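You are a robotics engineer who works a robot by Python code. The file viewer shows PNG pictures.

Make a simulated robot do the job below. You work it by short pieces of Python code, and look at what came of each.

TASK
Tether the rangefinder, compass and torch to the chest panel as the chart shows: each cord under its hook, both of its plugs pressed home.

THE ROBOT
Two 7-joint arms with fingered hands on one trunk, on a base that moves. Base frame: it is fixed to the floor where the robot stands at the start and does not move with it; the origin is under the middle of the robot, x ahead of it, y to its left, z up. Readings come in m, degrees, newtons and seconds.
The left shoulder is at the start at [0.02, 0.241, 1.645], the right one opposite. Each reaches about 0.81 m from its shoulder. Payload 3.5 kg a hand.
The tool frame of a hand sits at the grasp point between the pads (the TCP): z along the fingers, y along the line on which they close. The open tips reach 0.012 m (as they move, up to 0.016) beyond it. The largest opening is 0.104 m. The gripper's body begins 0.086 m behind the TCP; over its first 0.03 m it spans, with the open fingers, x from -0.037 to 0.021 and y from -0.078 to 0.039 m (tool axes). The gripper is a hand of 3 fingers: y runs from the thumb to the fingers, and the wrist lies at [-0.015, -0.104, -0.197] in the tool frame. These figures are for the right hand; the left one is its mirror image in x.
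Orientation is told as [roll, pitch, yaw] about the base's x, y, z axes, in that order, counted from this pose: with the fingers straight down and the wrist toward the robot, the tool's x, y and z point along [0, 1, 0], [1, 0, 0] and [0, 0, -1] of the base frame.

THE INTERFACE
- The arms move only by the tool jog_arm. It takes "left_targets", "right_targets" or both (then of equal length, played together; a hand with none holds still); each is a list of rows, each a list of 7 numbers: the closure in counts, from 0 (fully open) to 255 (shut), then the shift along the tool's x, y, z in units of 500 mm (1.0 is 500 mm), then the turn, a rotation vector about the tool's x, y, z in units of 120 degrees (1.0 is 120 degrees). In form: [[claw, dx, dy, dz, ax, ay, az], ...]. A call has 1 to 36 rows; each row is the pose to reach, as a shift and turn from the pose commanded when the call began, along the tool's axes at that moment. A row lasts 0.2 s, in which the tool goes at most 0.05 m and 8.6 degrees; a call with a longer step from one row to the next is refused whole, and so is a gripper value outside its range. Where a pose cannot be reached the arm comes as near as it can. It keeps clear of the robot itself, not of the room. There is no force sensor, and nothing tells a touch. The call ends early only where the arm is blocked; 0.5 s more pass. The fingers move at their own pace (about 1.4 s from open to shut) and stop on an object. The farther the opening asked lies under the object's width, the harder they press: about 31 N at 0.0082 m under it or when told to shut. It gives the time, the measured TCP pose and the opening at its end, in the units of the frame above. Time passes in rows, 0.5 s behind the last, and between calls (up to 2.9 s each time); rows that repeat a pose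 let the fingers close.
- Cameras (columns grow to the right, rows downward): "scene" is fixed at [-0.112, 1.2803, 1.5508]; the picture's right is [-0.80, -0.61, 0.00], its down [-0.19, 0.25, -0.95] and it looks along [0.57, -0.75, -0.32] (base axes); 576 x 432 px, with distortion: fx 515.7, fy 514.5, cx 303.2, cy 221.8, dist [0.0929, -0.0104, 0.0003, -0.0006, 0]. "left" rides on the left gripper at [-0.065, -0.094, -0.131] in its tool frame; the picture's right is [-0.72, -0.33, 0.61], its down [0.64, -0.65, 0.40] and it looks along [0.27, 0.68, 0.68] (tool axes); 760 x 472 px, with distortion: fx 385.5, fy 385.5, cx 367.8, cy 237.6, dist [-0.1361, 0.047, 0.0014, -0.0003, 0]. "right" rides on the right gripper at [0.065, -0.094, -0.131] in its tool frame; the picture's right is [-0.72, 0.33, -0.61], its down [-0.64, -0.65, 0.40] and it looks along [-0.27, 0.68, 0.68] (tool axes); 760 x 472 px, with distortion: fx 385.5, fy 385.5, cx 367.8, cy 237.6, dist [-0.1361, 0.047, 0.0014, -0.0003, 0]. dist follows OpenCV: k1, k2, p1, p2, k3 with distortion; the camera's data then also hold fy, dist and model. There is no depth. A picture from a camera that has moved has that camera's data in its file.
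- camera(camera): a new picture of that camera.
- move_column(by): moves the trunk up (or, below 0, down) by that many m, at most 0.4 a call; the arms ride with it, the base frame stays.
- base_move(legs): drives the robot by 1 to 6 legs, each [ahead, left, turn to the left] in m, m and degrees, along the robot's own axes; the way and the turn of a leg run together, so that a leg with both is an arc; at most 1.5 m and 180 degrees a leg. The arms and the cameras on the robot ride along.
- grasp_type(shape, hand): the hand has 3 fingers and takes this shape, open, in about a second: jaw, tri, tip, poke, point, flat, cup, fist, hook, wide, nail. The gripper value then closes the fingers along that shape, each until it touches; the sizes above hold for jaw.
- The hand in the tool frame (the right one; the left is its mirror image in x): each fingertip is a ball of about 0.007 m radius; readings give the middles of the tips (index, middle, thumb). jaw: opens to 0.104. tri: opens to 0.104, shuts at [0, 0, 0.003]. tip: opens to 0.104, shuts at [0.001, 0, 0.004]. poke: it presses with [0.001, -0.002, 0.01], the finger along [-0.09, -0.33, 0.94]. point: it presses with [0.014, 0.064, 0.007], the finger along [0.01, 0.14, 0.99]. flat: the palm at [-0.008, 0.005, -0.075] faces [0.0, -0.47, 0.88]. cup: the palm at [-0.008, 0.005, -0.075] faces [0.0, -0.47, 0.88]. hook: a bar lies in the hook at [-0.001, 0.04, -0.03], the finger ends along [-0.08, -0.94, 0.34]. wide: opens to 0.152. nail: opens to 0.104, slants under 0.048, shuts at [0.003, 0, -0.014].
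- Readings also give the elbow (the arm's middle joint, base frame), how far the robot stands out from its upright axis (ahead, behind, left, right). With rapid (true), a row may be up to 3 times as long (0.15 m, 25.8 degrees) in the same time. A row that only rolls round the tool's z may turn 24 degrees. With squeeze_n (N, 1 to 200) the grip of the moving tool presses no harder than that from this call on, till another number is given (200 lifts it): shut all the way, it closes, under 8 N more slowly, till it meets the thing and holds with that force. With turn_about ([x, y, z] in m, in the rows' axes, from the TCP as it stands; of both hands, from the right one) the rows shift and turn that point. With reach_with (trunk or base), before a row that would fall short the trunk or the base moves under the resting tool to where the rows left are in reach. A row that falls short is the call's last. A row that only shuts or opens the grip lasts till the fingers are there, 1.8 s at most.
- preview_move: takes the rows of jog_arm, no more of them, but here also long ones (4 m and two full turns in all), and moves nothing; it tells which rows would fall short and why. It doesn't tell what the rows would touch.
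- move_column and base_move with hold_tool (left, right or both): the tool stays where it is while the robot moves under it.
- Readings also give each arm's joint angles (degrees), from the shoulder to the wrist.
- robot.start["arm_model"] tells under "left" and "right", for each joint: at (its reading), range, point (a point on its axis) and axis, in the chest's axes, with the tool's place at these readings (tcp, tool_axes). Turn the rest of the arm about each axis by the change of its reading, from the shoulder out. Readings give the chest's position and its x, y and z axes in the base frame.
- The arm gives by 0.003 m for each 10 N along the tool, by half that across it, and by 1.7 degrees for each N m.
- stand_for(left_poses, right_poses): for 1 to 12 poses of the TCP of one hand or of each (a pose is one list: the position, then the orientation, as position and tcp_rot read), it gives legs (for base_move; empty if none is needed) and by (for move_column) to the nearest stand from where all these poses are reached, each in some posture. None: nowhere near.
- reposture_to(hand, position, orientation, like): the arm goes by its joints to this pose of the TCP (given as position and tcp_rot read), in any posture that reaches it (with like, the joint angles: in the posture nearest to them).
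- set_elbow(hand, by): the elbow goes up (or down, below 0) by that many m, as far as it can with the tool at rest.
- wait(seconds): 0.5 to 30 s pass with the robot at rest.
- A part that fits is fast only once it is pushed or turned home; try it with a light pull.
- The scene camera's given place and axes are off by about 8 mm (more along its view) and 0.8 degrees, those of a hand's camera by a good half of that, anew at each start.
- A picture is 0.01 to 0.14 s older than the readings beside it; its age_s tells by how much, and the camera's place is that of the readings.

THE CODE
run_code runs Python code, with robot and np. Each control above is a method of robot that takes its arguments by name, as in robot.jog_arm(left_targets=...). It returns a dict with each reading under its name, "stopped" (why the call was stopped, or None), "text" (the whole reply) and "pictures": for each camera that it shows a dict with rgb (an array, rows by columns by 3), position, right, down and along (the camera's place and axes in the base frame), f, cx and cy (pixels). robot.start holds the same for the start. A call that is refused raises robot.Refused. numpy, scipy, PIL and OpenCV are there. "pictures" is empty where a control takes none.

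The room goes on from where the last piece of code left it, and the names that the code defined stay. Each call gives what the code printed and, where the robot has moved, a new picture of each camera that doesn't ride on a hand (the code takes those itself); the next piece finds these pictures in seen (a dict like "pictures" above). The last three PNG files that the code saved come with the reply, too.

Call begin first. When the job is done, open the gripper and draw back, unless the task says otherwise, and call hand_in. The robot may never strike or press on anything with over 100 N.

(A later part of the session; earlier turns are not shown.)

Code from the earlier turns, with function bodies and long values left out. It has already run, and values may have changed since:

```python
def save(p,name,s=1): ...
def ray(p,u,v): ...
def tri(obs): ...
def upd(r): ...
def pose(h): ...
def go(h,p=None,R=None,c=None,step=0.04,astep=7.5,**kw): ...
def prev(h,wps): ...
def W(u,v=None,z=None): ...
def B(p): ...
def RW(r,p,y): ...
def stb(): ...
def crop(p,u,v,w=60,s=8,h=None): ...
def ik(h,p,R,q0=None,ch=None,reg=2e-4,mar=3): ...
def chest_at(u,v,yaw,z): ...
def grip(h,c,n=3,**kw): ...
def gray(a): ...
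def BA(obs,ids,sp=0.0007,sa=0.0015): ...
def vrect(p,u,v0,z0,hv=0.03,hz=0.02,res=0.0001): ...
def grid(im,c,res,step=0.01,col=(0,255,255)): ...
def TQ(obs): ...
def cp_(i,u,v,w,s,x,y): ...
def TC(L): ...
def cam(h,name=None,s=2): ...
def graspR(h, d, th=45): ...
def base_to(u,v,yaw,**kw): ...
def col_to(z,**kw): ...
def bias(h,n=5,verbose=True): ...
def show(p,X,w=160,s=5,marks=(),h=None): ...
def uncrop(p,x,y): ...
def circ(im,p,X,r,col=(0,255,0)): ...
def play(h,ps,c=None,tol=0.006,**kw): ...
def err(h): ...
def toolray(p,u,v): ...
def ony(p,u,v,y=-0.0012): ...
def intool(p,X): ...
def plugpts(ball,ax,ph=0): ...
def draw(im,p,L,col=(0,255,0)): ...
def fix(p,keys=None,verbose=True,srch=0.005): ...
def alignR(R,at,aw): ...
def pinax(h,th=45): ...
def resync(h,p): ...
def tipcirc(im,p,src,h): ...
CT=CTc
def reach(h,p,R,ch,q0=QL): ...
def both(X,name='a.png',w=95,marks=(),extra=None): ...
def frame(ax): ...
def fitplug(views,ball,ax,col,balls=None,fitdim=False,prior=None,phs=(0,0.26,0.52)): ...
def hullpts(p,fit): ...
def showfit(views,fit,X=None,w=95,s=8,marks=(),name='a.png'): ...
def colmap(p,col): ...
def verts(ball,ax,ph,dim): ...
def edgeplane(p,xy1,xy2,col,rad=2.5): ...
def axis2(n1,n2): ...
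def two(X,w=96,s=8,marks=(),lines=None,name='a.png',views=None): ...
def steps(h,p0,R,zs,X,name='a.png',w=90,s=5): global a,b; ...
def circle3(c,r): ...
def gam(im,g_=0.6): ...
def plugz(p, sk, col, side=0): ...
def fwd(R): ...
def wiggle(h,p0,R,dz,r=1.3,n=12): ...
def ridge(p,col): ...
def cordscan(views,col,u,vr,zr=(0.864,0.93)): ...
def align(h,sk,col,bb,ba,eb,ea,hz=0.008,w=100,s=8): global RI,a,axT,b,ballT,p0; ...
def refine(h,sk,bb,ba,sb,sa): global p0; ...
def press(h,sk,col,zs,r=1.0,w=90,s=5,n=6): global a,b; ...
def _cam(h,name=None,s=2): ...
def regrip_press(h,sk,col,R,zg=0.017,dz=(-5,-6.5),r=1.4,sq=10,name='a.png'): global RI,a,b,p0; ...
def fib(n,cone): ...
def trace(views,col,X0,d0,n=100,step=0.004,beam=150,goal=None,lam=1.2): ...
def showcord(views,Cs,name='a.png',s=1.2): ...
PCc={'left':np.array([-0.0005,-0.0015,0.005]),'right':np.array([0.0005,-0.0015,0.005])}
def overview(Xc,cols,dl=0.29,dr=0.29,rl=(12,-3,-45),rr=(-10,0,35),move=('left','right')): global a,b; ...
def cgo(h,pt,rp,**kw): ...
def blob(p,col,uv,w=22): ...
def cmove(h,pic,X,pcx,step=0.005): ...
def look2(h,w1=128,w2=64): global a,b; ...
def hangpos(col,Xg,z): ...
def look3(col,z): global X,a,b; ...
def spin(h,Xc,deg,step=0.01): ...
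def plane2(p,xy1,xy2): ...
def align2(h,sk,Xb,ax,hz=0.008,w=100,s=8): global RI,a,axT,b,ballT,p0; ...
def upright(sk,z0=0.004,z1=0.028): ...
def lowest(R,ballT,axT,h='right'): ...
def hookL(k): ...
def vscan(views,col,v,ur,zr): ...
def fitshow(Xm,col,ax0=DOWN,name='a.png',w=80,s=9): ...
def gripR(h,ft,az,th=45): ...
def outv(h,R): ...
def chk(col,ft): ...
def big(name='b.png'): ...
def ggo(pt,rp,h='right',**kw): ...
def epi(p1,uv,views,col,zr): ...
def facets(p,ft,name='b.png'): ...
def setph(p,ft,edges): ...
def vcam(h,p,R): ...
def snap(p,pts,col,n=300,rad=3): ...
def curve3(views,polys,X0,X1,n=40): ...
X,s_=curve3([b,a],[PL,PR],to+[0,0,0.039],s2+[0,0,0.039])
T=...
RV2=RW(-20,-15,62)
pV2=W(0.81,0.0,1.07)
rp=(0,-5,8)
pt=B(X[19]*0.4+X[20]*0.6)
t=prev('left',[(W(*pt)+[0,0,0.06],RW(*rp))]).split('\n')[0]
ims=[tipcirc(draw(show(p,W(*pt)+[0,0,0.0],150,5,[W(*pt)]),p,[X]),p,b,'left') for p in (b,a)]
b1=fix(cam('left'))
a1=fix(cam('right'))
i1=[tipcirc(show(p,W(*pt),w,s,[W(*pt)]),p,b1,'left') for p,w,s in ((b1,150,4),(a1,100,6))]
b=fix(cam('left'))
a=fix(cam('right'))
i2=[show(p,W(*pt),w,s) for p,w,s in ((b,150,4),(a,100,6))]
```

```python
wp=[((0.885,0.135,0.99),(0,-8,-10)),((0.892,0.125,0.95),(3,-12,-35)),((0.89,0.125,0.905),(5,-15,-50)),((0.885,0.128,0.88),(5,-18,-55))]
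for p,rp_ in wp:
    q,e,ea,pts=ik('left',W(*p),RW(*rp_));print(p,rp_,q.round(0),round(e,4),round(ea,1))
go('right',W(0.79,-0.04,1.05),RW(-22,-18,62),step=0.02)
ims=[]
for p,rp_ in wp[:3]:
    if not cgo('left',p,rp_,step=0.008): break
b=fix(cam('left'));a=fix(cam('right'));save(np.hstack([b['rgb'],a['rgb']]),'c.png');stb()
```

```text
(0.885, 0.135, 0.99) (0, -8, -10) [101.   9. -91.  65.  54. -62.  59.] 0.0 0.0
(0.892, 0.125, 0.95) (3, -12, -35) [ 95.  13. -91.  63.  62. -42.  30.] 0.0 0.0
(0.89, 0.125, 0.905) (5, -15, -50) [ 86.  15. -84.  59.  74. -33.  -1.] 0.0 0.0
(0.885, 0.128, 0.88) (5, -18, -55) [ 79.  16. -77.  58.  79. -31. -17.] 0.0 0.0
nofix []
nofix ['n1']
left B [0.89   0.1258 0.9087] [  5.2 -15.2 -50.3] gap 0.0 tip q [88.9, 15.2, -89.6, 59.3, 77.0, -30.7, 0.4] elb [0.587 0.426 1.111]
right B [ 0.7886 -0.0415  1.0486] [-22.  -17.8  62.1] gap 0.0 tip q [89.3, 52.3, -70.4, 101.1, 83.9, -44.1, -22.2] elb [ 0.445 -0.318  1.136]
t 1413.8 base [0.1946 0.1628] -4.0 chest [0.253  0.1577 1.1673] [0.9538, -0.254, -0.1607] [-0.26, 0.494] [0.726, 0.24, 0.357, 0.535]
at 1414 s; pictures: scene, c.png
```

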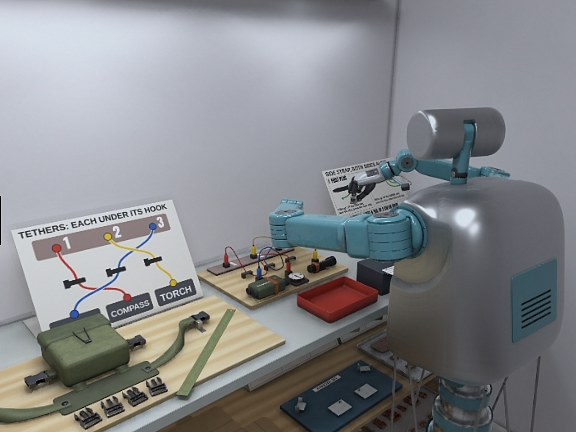

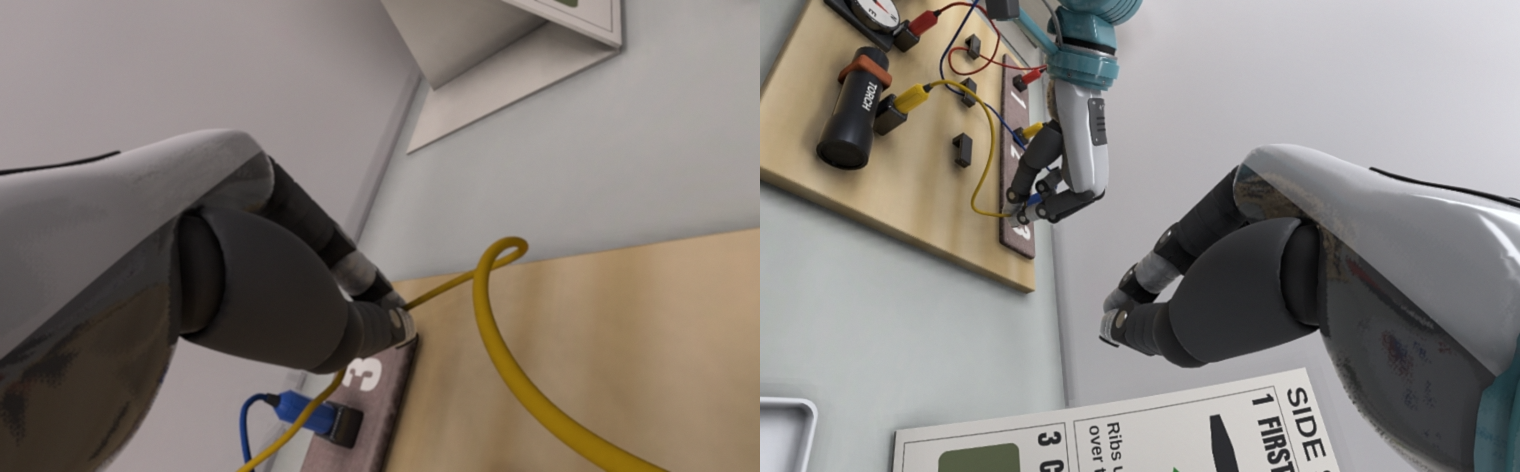

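```python
PL=snap(b,[(410,304),(440,290),(470,274),(500,262),(520,252),(524,244),(512,241),(495,250),(483,270),(481,300),(490,340),(515,385),(560,425),(615,460)],'yellow',rad=3)
for uv in [(243,215),(230,214),(220,212),(213,207),(214,195),(221,180),(228,163),(232,140),(228,112),(215,93)]:
    o,d=ray(a,*uv);best=None
    for q in PL:
        Xq,e=tri([(a,*uv),(b,*q)])
        if best is None or e[0]<best[1]: best=(Xq,e[0],q)
    print(uv,B(best[0]).round(4),round(best[1],4),best[2].round(0),epi(a,uv,[b],'yellow',(0.866,0.97)))
save(np.array(crop(a,230,160,160,5)[0]),'a.png')
```

```text
(243, 215) [0.8746 0.1176 0.9056] 0.0 [423. 298.] (array([0.8743, 0.1174, 0.9058]), 0.476)
(230, 214) [0.8577 0.1102 0.905 ] 0.0 [462. 278.] (array([0.8577, 0.1102, 0.905 ]), 0.655)
(220, 212) [0.8454 0.1059 0.9048] 0.0 [492. 264.] (array([0.8565, 0.1165, 0.8938]), 0.825)
(213, 207) [0.8556 0.1254 0.8854] 0.0 [489. 337.] (array([0.8558, 0.1256, 0.8852]), 0.827)
(214, 195) [0.8267 0.1085 0.9156] 0.0 [522. 247.] (array([0.8475, 0.1306, 0.8942]), 0.833)
(221, 180) [0.8366 0.1321 0.9128] 0.0 [485. 326.] (array([0.837 , 0.1325, 0.9124]), 0.827)
(228, 163) [0.8162 0.1234 0.9397] 0.0 [498. 245.] (array([0.8251, 0.1341, 0.9312]), 0.825)
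(232, 140) [0.8116 0.141  0.9472] 0.0 [480. 300.] (array([0.812 , 0.1416, 0.9468]), 0.825)
(228, 112) [0.7973 0.1565 0.9548] 0.0 [509. 376.] (array([0.7973, 0.1565, 0.9548]), 0.836)
(215, 93) [0.7823 0.1643 0.955 ] 0.0006 [615. 460.] (array([0.7819, 0.1647, 0.9546]), 0.831)
at 1414 s; pictures: a.png
```

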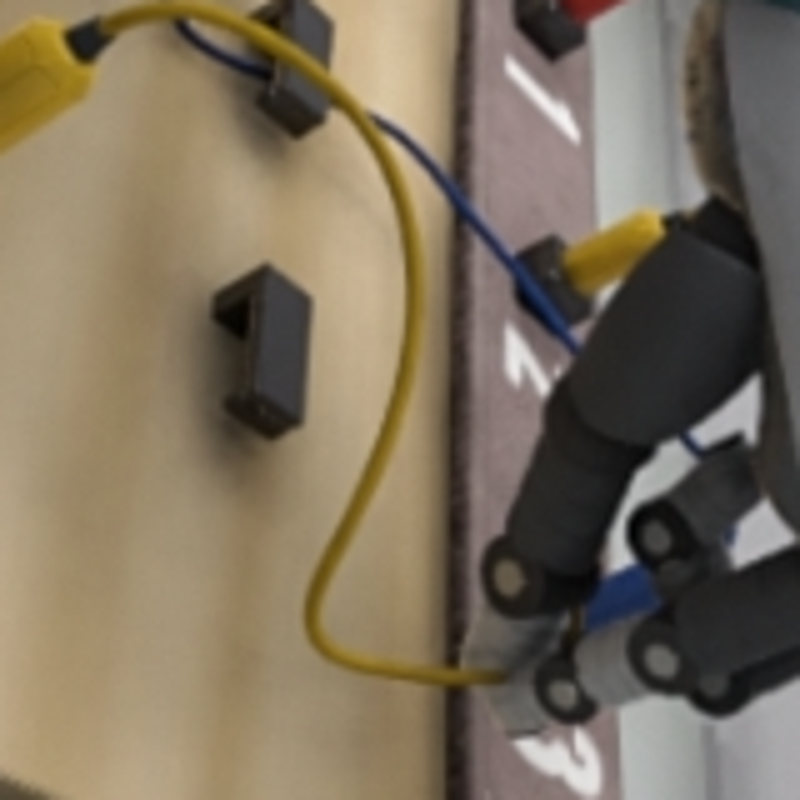

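```python
wp=[((0.884,0.135,0.888),(12,-14,-60)),((0.879,0.15,0.877),(18,-12,-66))]
for p,rp_ in wp:
    q,e,ea,pts=ik('left',W(*p),RW(*rp_));print(p,rp_,q.round(0),round(e,4),round(ea,1),B(W(*p)+RW(*rp_)@CT['left'][0]))
```

```text
(0.884, 0.135, 0.888) (12, -14, -60) [ 87.  17. -90.  60.  81. -29. -14.] 0.0 0.0 [0.7587 0.1866 0.975 ]
(0.879, 0.15, 0.877) (18, -12, -66) [ 87.  19. -92.  64.  79. -27. -19.] 0.0 0.0 [0.7517 0.2053 0.9586]
at 1414 s; pictures: none, as the robot has not moved
```

```python
wp=[((0.884,0.135,0.888),(10,-8,-58)),((0.879,0.15,0.8765),(16,-5,-64))]
for p,rp_ in wp+[((0.875,0.21,0.875),(16,-5,-70))]:
    q,e,ea,pts=ik('left',W(*p),RW(*rp_));print(p,rp_,q.round(0),round(e,4),round(ea,1),B(W(*p)+RW(*rp_)@CT['left'][0]))
for p,rp_ in wp:
    if not cgo('left',p,rp_,step=0.005): break
go('right',W(0.815,0.02,1.0),RW(-22,-20,62),step=0.02)
b=fix(cam('left'));a=fix(cam('right'));save(np.hstack([b['rgb'],a['rgb']]),'c.png');stb()
save(np.hstack([show(p,W(0.845,0.16,0.875),w,s) for p,w,s in ((b,260,3),(a,130,6))]),'a.png')
```

```text
(0.884, 0.135, 0.888) (10, -8, -58) [ 88.  13. -89.  54.  83. -37. -15.] 0.0 0.0 [0.7652 0.1764 0.9885]
(0.879, 0.15, 0.8765) (16, -5, -64) [ 89.  15. -92.  58.  81. -36. -19.] 0.0 0.0 [0.7576 0.193  0.9732]
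(0.875, 0.21, 0.875) (16, -5, -70) [ 85.  24. -86.  63.  90. -39. -38.] 0.0 0.0 [0.7588 0.2655 0.9717]
nofix []
fix ['n1', 'n3'] [0.3 0.4 0.1] [ 0.   -0.01 -0.03] res 0.1
left B [0.8778 0.1494 0.8795] [ 16.  -5. -64.] gap 0.0 tip q [88.8, 14.9, -91.5, 58.9, 80.1, -36.7, -18.4] elb [0.585 0.428 1.109]
right B [0.8148 0.0182 0.9981] [-22.  -19.6  62.1] gap 0.0 tip q [84.2, 42.3, -73.1, 96.2, 71.7, -37.8, -14.9] elb [ 0.479 -0.28   1.111]
t 1420.5 base [0.1946 0.1628] -4.0 chest [0.2531 0.1577 1.1673] [0.9537, -0.254, -0.1608] [-0.26, 0.494] [0.709, 0.24, 0.357, 0.495]
at 1421 s; pictures: scene, c.png, a.png
```

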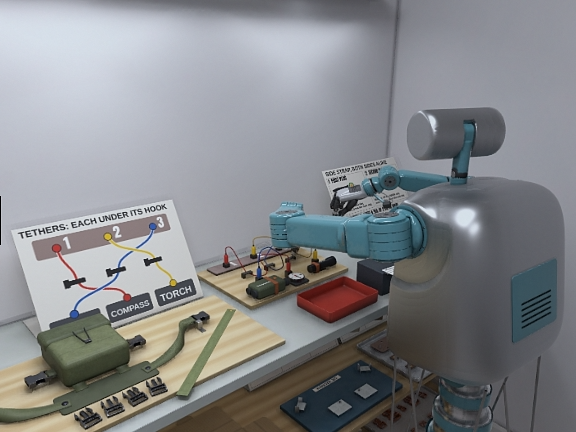

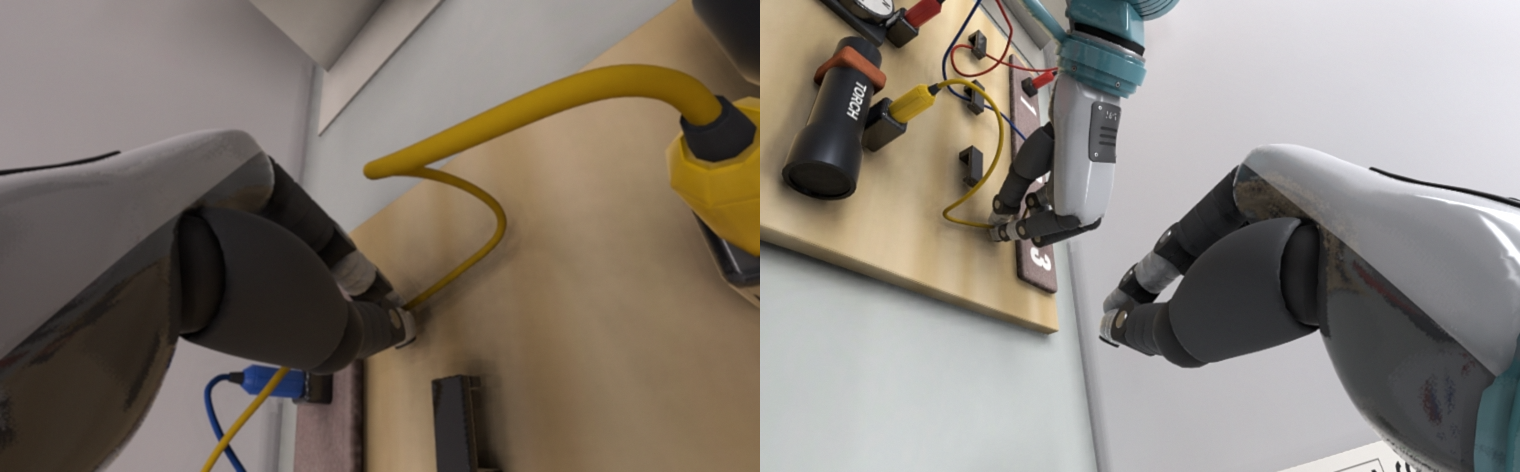

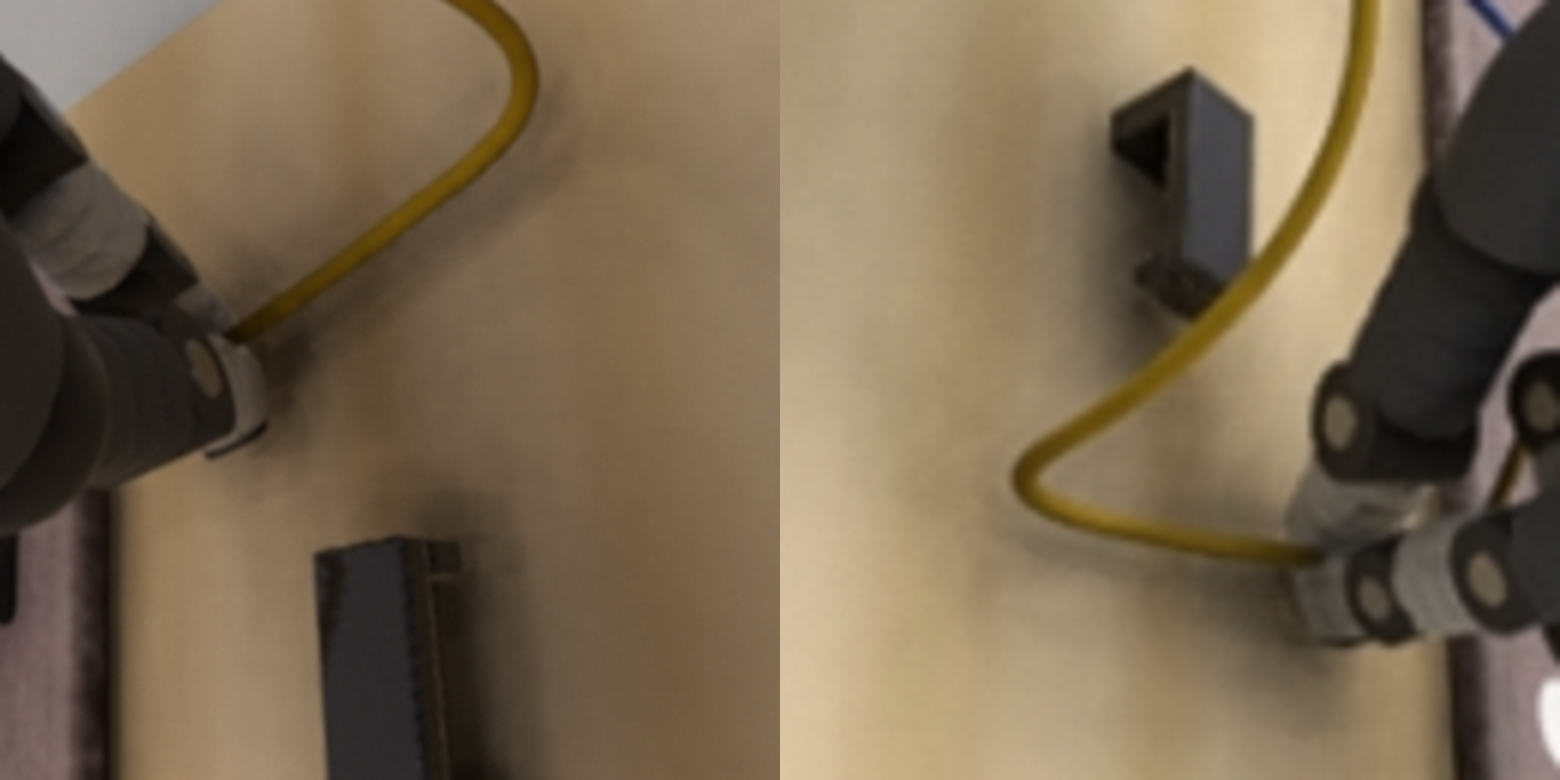

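```python
def stretch(pl,pr,verbose=True):
    A_=snap(b,[uncrop(b,*q)[1:] for q in pl],'yellow',n=200,rad=2);B_=snap(a,[uncrop(a,*q)[1:] for q in pr],'yellow',n=14,rad=1.5);o=[]
    for uv in B_:
        Xq,e=min((tri([(a,*uv),(b,*q)]) for q in A_),key=lambda t:t[1][0]);o.append(Xq)
        if verbose: print(B(Xq).round(4),round(e[0],4))
    return np.array(o)
Y=stretch([(245,332),(330,275),(420,210),(490,152),(520,110),(523,75)],[(1300-780,553),(1220-780,543),(1140-780,531),(1070-780,512),(1035-780,495)])
print('hook corners',B(tri([uncrop(b,402,537),uncrop(a,1183-780,282)])[0]),B(tri([uncrop(b,459,543),uncrop(a,1136-780,272)])[0]))
```

```text
[0.8692 0.1465 0.8755] 0.0
[0.8657 0.1455 0.8749] 0.0
[0.8622 0.1444 0.8744] 0.0
[0.8588 0.1434 0.8739] 0.0
[0.8553 0.1423 0.8735] 0.0
[0.8519 0.1412 0.8731] 0.0
[0.8485 0.1402 0.8728] 0.0
[0.8452 0.1392 0.8725] 0.0
[0.8417 0.1381 0.8723] 0.0
[0.8384 0.1371 0.8721] 0.0
[0.8351 0.1363 0.872 ] 0.0
[0.8317 0.1354 0.8722] 0.0
[0.8281 0.1345 0.8728] 0.0
[0.824  0.1332 0.874 ] 0.0
hook corners [0.8433 0.1767 0.8776] [0.8388 0.1776 0.8736]
at 1421 s; pictures: none, as the robot has not moved
```

```python
rp=(24,-3,-70)
for p,rp_ in [((0.877,0.165,0.8738),rp),((0.876,0.21,0.8738),(24,-3,-76))]:
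    q,e,ea,pts=ik('left',W(*p),RW(*rp_));print(p,rp_,q.round(0),round(e,4),round(ea,1),B(W(*p)+RW(*rp_)@CT['left'][0]))
cgo('left',(0.877,0.17,0.8738),rp,step=0.003,astep=2);upd(robot.wait(seconds=0.5))
b=fix(cam('left'));a=fix(cam('right'));print(err('left'))
save(np.hstack([show(p,W(0.845,0.175,0.875),w,s) for p,w,s in ((b,260,3),(a,130,6))]),'a.png')
```

```text
(0.877, 0.165, 0.8738) (24, -3, -70) [ 89.  19. -94.  65.  73. -34. -20.] 0.0 0.0 [0.7494 0.2119 0.9601]
(0.876, 0.21, 0.8738) (24, -3, -76) [ 87.  26. -90.  67.  85. -35. -40.] 0.0 0.0 [0.754  0.27   0.9601]
nofix []
nofix ['n3']
[-0.8 -1.2  0.7]
at 1426 s; pictures: scene, a.png
```

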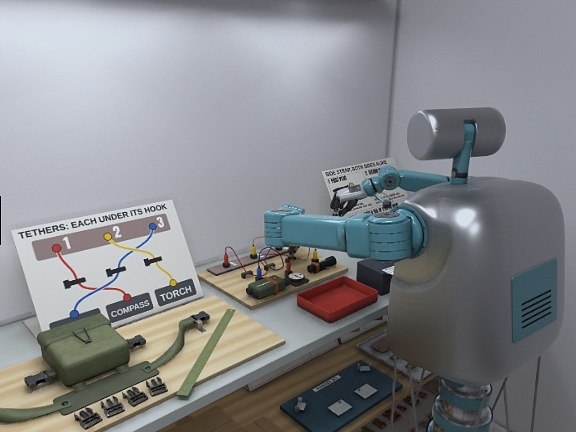

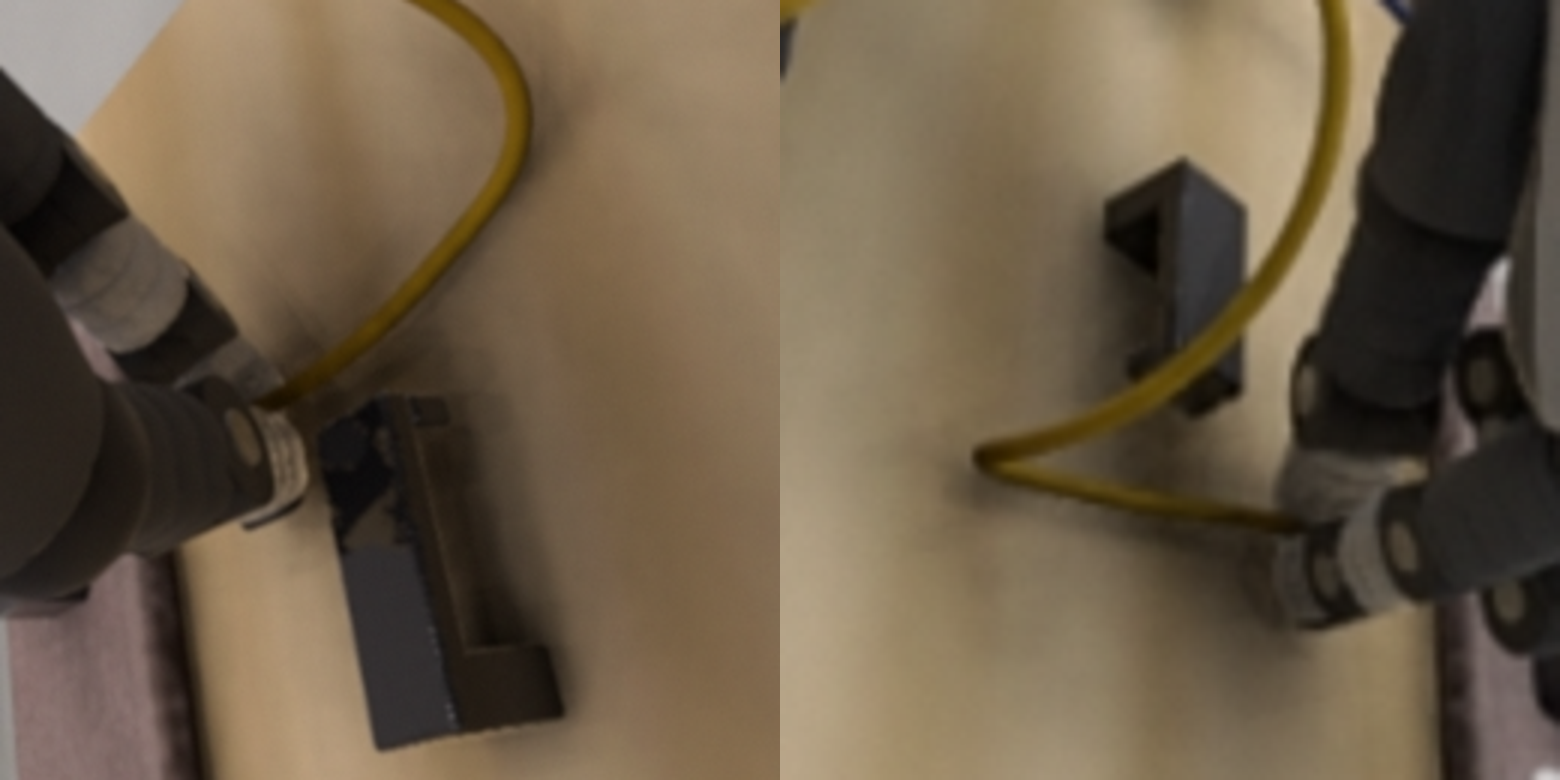

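```python
Y=stretch([(280,398),(340,355),(400,300),(460,237),(505,178),(517,135)],[(1285-780,523),(1220-780,514),(1140-780,500),(1070-780,484),(1010-780,468)])
for nm,l_,r_ in [('post foot front-right',(549,647),(1107,241)),('top front-left',(459,733),(1184,158)),('top rear-left',(378,750),(1245,208)),('lip bottom front',(444,400),(1130,371))]:
    Xq,e=tri([uncrop(b,*l_),uncrop(a,r_[0]-780,r_[1])]);print(nm,B(Xq).round(4),e.round(4))
```

```text
[0.8682 0.1672 0.874 ] 0.0004
[0.8656 0.1668 0.8729] 0.0
[0.8626 0.1661 0.8718] 0.0001
[0.8595 0.1654 0.8708] 0.0
[0.8562 0.1645 0.8698] 0.0
[0.8529 0.1636 0.869 ] 0.0
[0.8496 0.1626 0.8684] 0.0
[0.8462 0.1616 0.8679] 0.0
[0.8428 0.1605 0.8676] 0.0
[0.8393 0.1594 0.8673] 0.0
[0.8358 0.1584 0.8671] 0.0
[0.8323 0.1573 0.867 ] 0.0
[0.8288 0.1561 0.8671] 0.0
[0.825  0.1545 0.8676] 0.0
post foot front-right [0.8404 0.2056 0.8651] [0.0003 0.0003]
top front-left [0.8401 0.2128 0.8801] [0.0001 0.0001]
top rear-left [0.853  0.2129 0.88  ] [0.0001 0.0001]
lip bottom front [0.8402 0.1778 0.8716] [0.0001 0.0001]
at 1426 s; pictures: none, as the robot has not moved
```

```python
cgo('left',(0.8795,0.18,0.8734),(24,-3,-72),step=0.002,astep=1)
cgo('left',(0.8795,0.198,0.8734),(23,-2,-74),step=0.002,astep=1);upd(robot.wait(seconds=0.5))
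b=fix(cam('left'));a=fix(cam('right'));print(err('left'));sc=cam('scene')
save(np.hstack([show(p,W(0.845,0.185,0.875),w,s) for p,w,s in ((b,260,3),(a,130,6))]),'a.png');save(np.hstack([b['rgb'],a['rgb']]),'c.png')
```

```text
nofix []
nofix ['n3']
[-0.  -0.1  0.6]
at 1433 s; pictures: scene, a.png, c.png
```

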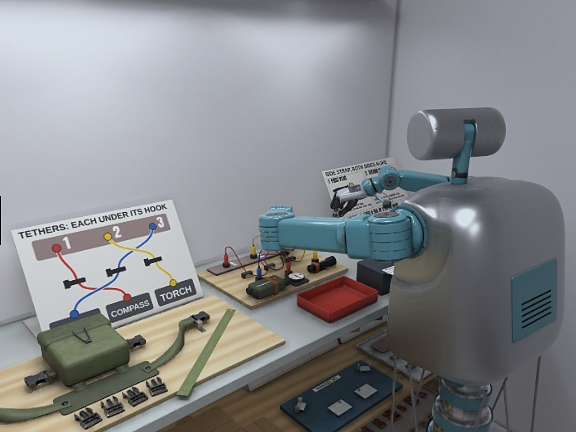

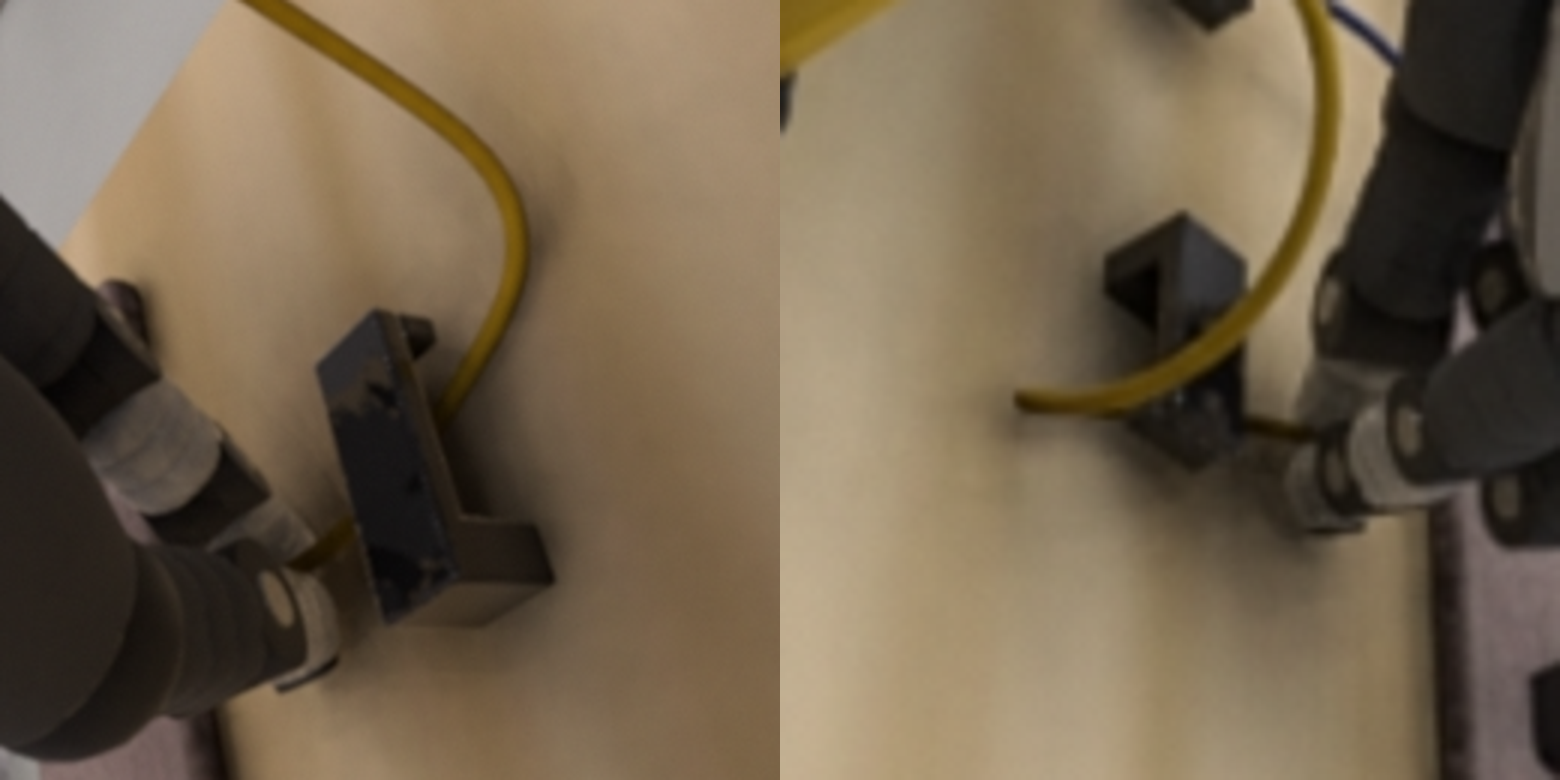

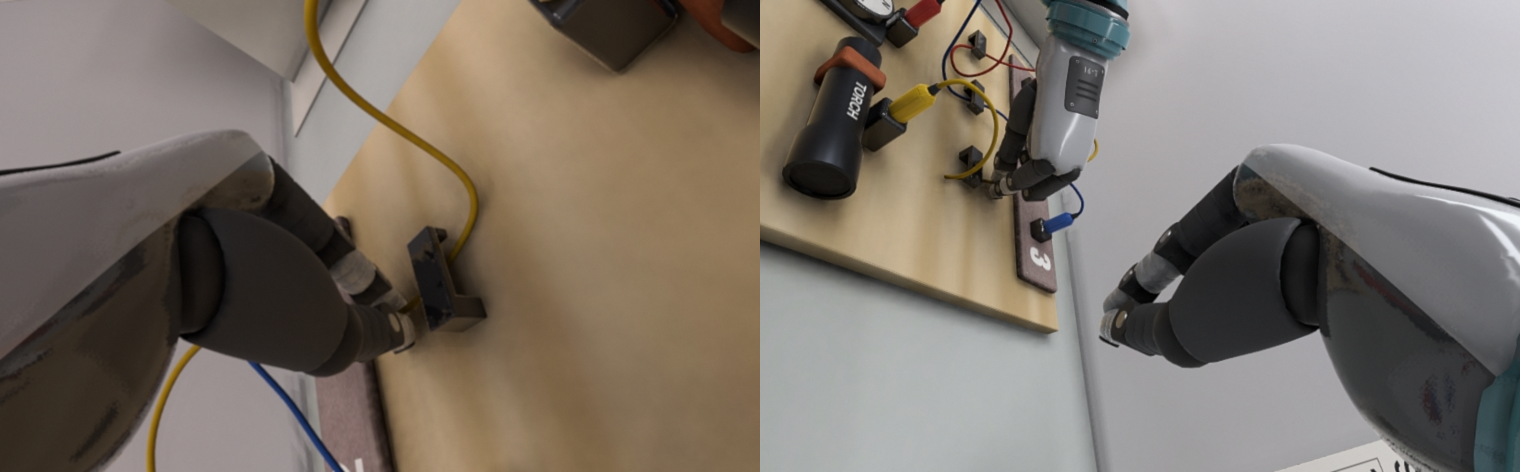

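```python
cgo('left',(0.8795,0.207,0.8737),(21,-1,-75),step=0.002,astep=1)
cgo('left',(0.879,0.213,0.877),(14,-1,-74),step=0.002,astep=1.5);upd(robot.wait(seconds=0.5))
b=fix(cam('left'));a=fix(cam('right'));print(err('left'));sc=cam('scene')
save(np.hstack([show(p,W(0.845,0.19,0.875),w,s) for p,w,s in ((b,260,3),(a,130,6))]),'a.png');save(np.hstack([b['rgb'],a['rgb']]),'c.png')
```

```text
nofix []
nofix ['n3']
[-0.2  0.5 -0.6]
at 1439 s; pictures: scene, a.png, c.png
```

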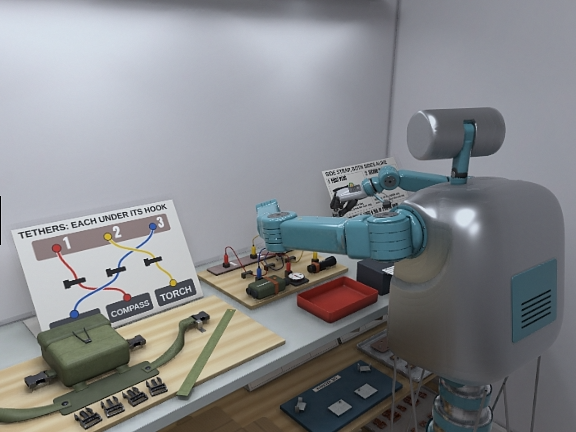

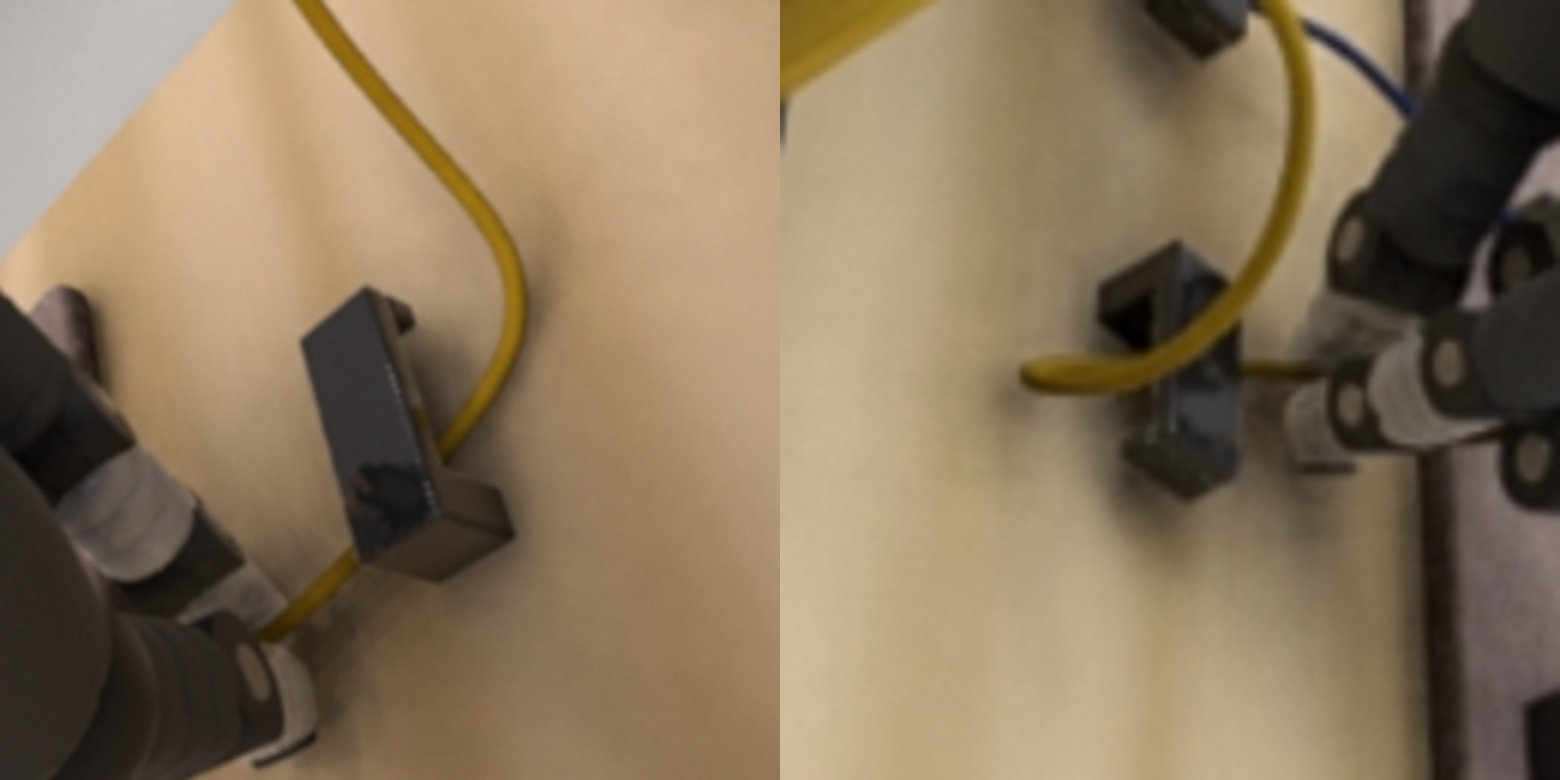

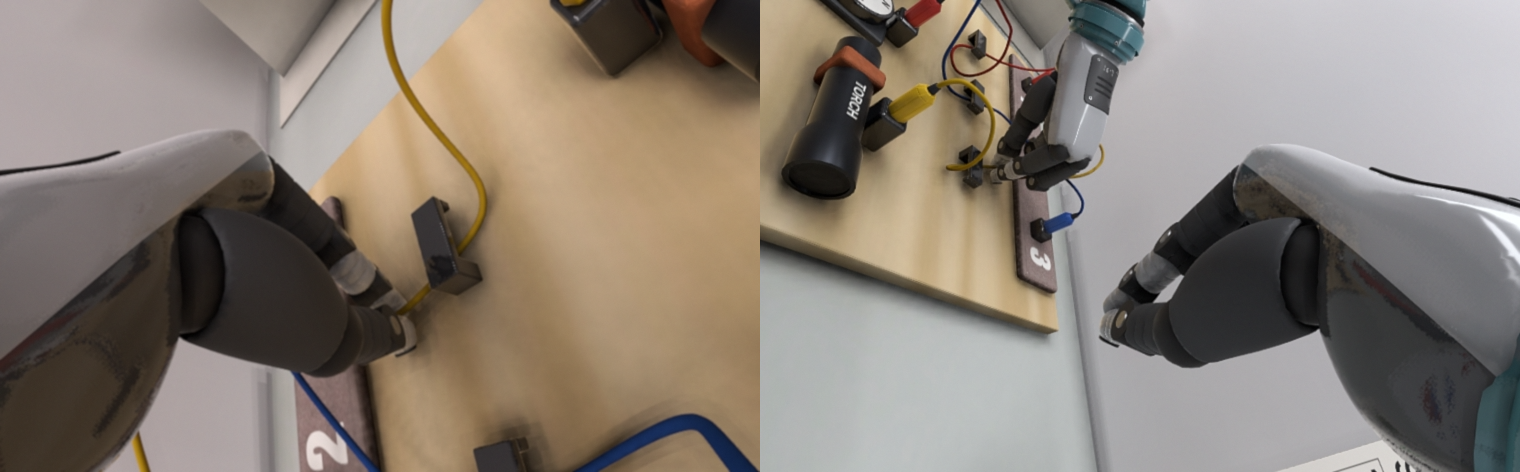

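```python
cgo('left',(0.879,0.213,0.885),(8,-1,-72),step=0.002,astep=1.5)
grip('left',232,4);grip('left',210,3);upd(robot.wait(seconds=0.5))
b=fix(cam('left'));a=fix(cam('right'))
save(np.hstack([show(p,W(0.855,0.2,0.885),w,s) for p,w,s in ((b,260,3),(a,130,6))]),'a.png');save(np.hstack([b['rgb'],a['rgb']]),'c.png')
```

```text
left gap 0.0113 [[-0.0013, 0.0123, 0.0041], [0.0092, -0.0029, -0.0473], [-0.0003, -0.0132, 0.0034]]
left gap 0.0186 [[0.0005, 0.0166, 0.0043], [0.0092, -0.0029, -0.0473], [0.0003, -0.0164, 0.0025]]
nofix ['n2']
nofix ['n3']
at 1447 s; pictures: scene, a.png, c.png
```

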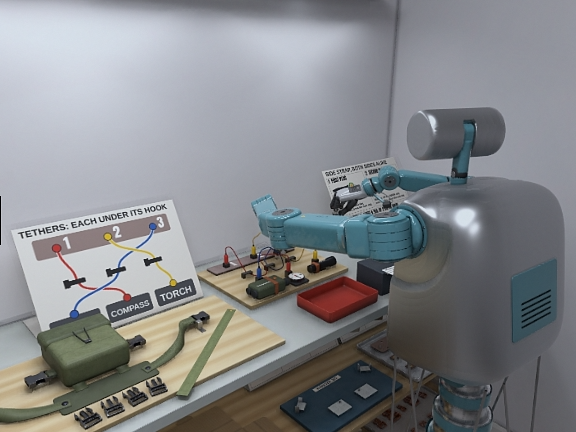

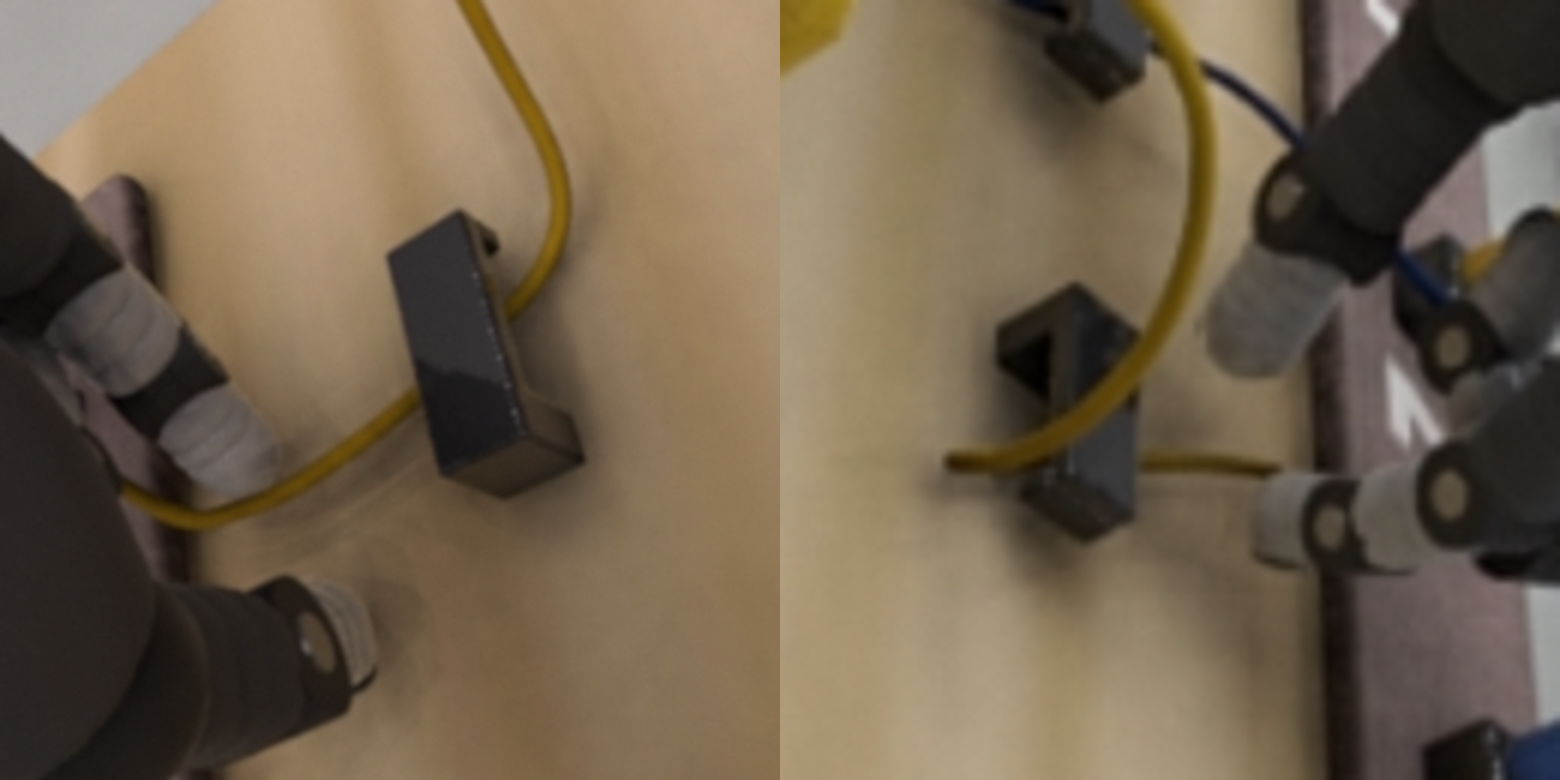

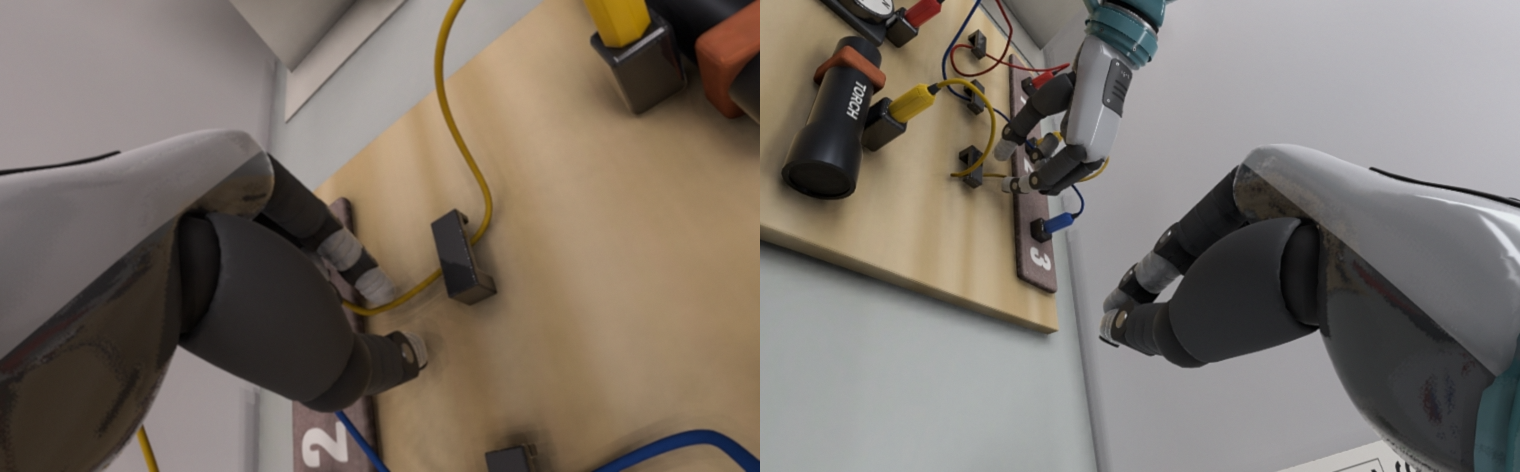

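```python
Y=stretch([(410,403),(370,435),(320,468),(270,497),(230,513)],[(1145-780,464),(1180-780,462),(1215-780,463),(1245-780,466),(1268-780,469)])
for uv in [(530,293),(555,250),(562,200)]:
    print(epi(b,uncrop(b,*uv)[1:],[a],'yellow',(0.866,0.885)))
print(B(pose('left')[0]+pose('left')[1]@PCc['left']))
```

```text
[0.8614 0.197  0.8741] 0.0
[0.8628 0.1977 0.8747] 0.0
[0.8642 0.1984 0.8753] 0.0
[0.8656 0.1991 0.8758] 0.0
[0.8671 0.1998 0.8763] 0.0
[0.8686 0.2005 0.8769] 0.0
[0.8701 0.2011 0.8774] 0.0
[0.8715 0.2017 0.878 ] 0.0
[0.873  0.2023 0.8786] 0.0
[0.8745 0.2029 0.8792] 0.0
[0.876  0.2035 0.8798] 0.0
[0.8774 0.204  0.8804] 0.0
[0.8788 0.2044 0.8811] 0.0
[0.8803 0.2049 0.8817] 0.0
(array([0.8397, 0.1862, 0.8676]), 0.368)
(array([0.8338, 0.1825, 0.8686]), 0.334)
(array([0.8293, 0.178 , 0.8718]), 0.305)
[0.8782 0.2129 0.8823]
at 1447 s; pictures: none, as the robot has not moved
```

```python
rp=(8,-1,-72)
cgo('left',(0.879,0.213,0.8815),rp,step=0.002)
grip('left',255,6,squeeze_n=8)
b1=fix(cam('left'));a1=fix(cam('right'))
i1=[show(p,W(0.855,0.2,0.885),w,s) for p,w,s in ((b1,260,3),(a1,130,6))]
for p,rp_ in [((0.892,0.222,0.889),(8,-1,-76)),((0.895,0.225,0.892),(8,-1,-76))]:
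    q,e,ea,pts=ik('left',W(*p),RW(*rp_));print(p,rp_,q.round(0),round(e,4),round(ea,1))
cgo('left',(0.881,0.22,0.885),(8,-1,-76),step=0.002,astep=1.5)
cgo('left',(0.891,0.222,0.889),(8,-1,-76),step=0.002,astep=1.5)
b=fix(cam('left'));a=fix(cam('right'))
save(np.vstack([np.hstack(i1),np.hstack([show(p,W(0.855,0.2,0.885),w,s) for p,w,s in ((b,260,3),(a,130,6))])]),'a.png')
```

```text
left gap 0.0 [[-0.001, 0.0043, 0.0041], [0.0096, -0.0036, -0.0549], [0.0001, -0.0058, 0.0031]]
nofix ['n2']
nofix ['n3']
(0.892, 0.222, 0.889) (8, -1, -76) [ 89.  11. -80.  32. 107. -58. -65.] 0.0 0.0
(0.895, 0.225, 0.892) (8, -1, -76) [ 89.  11. -79.  29. 108. -59. -66.] 0.0 0.0
nofix ['n2']
fix ['n1', 'n3'] [ 0.6  0.6 -0.1] [ 0.01 -0.01 -0.09] res 0.275
at 1456 s; pictures: scene, a.png
```

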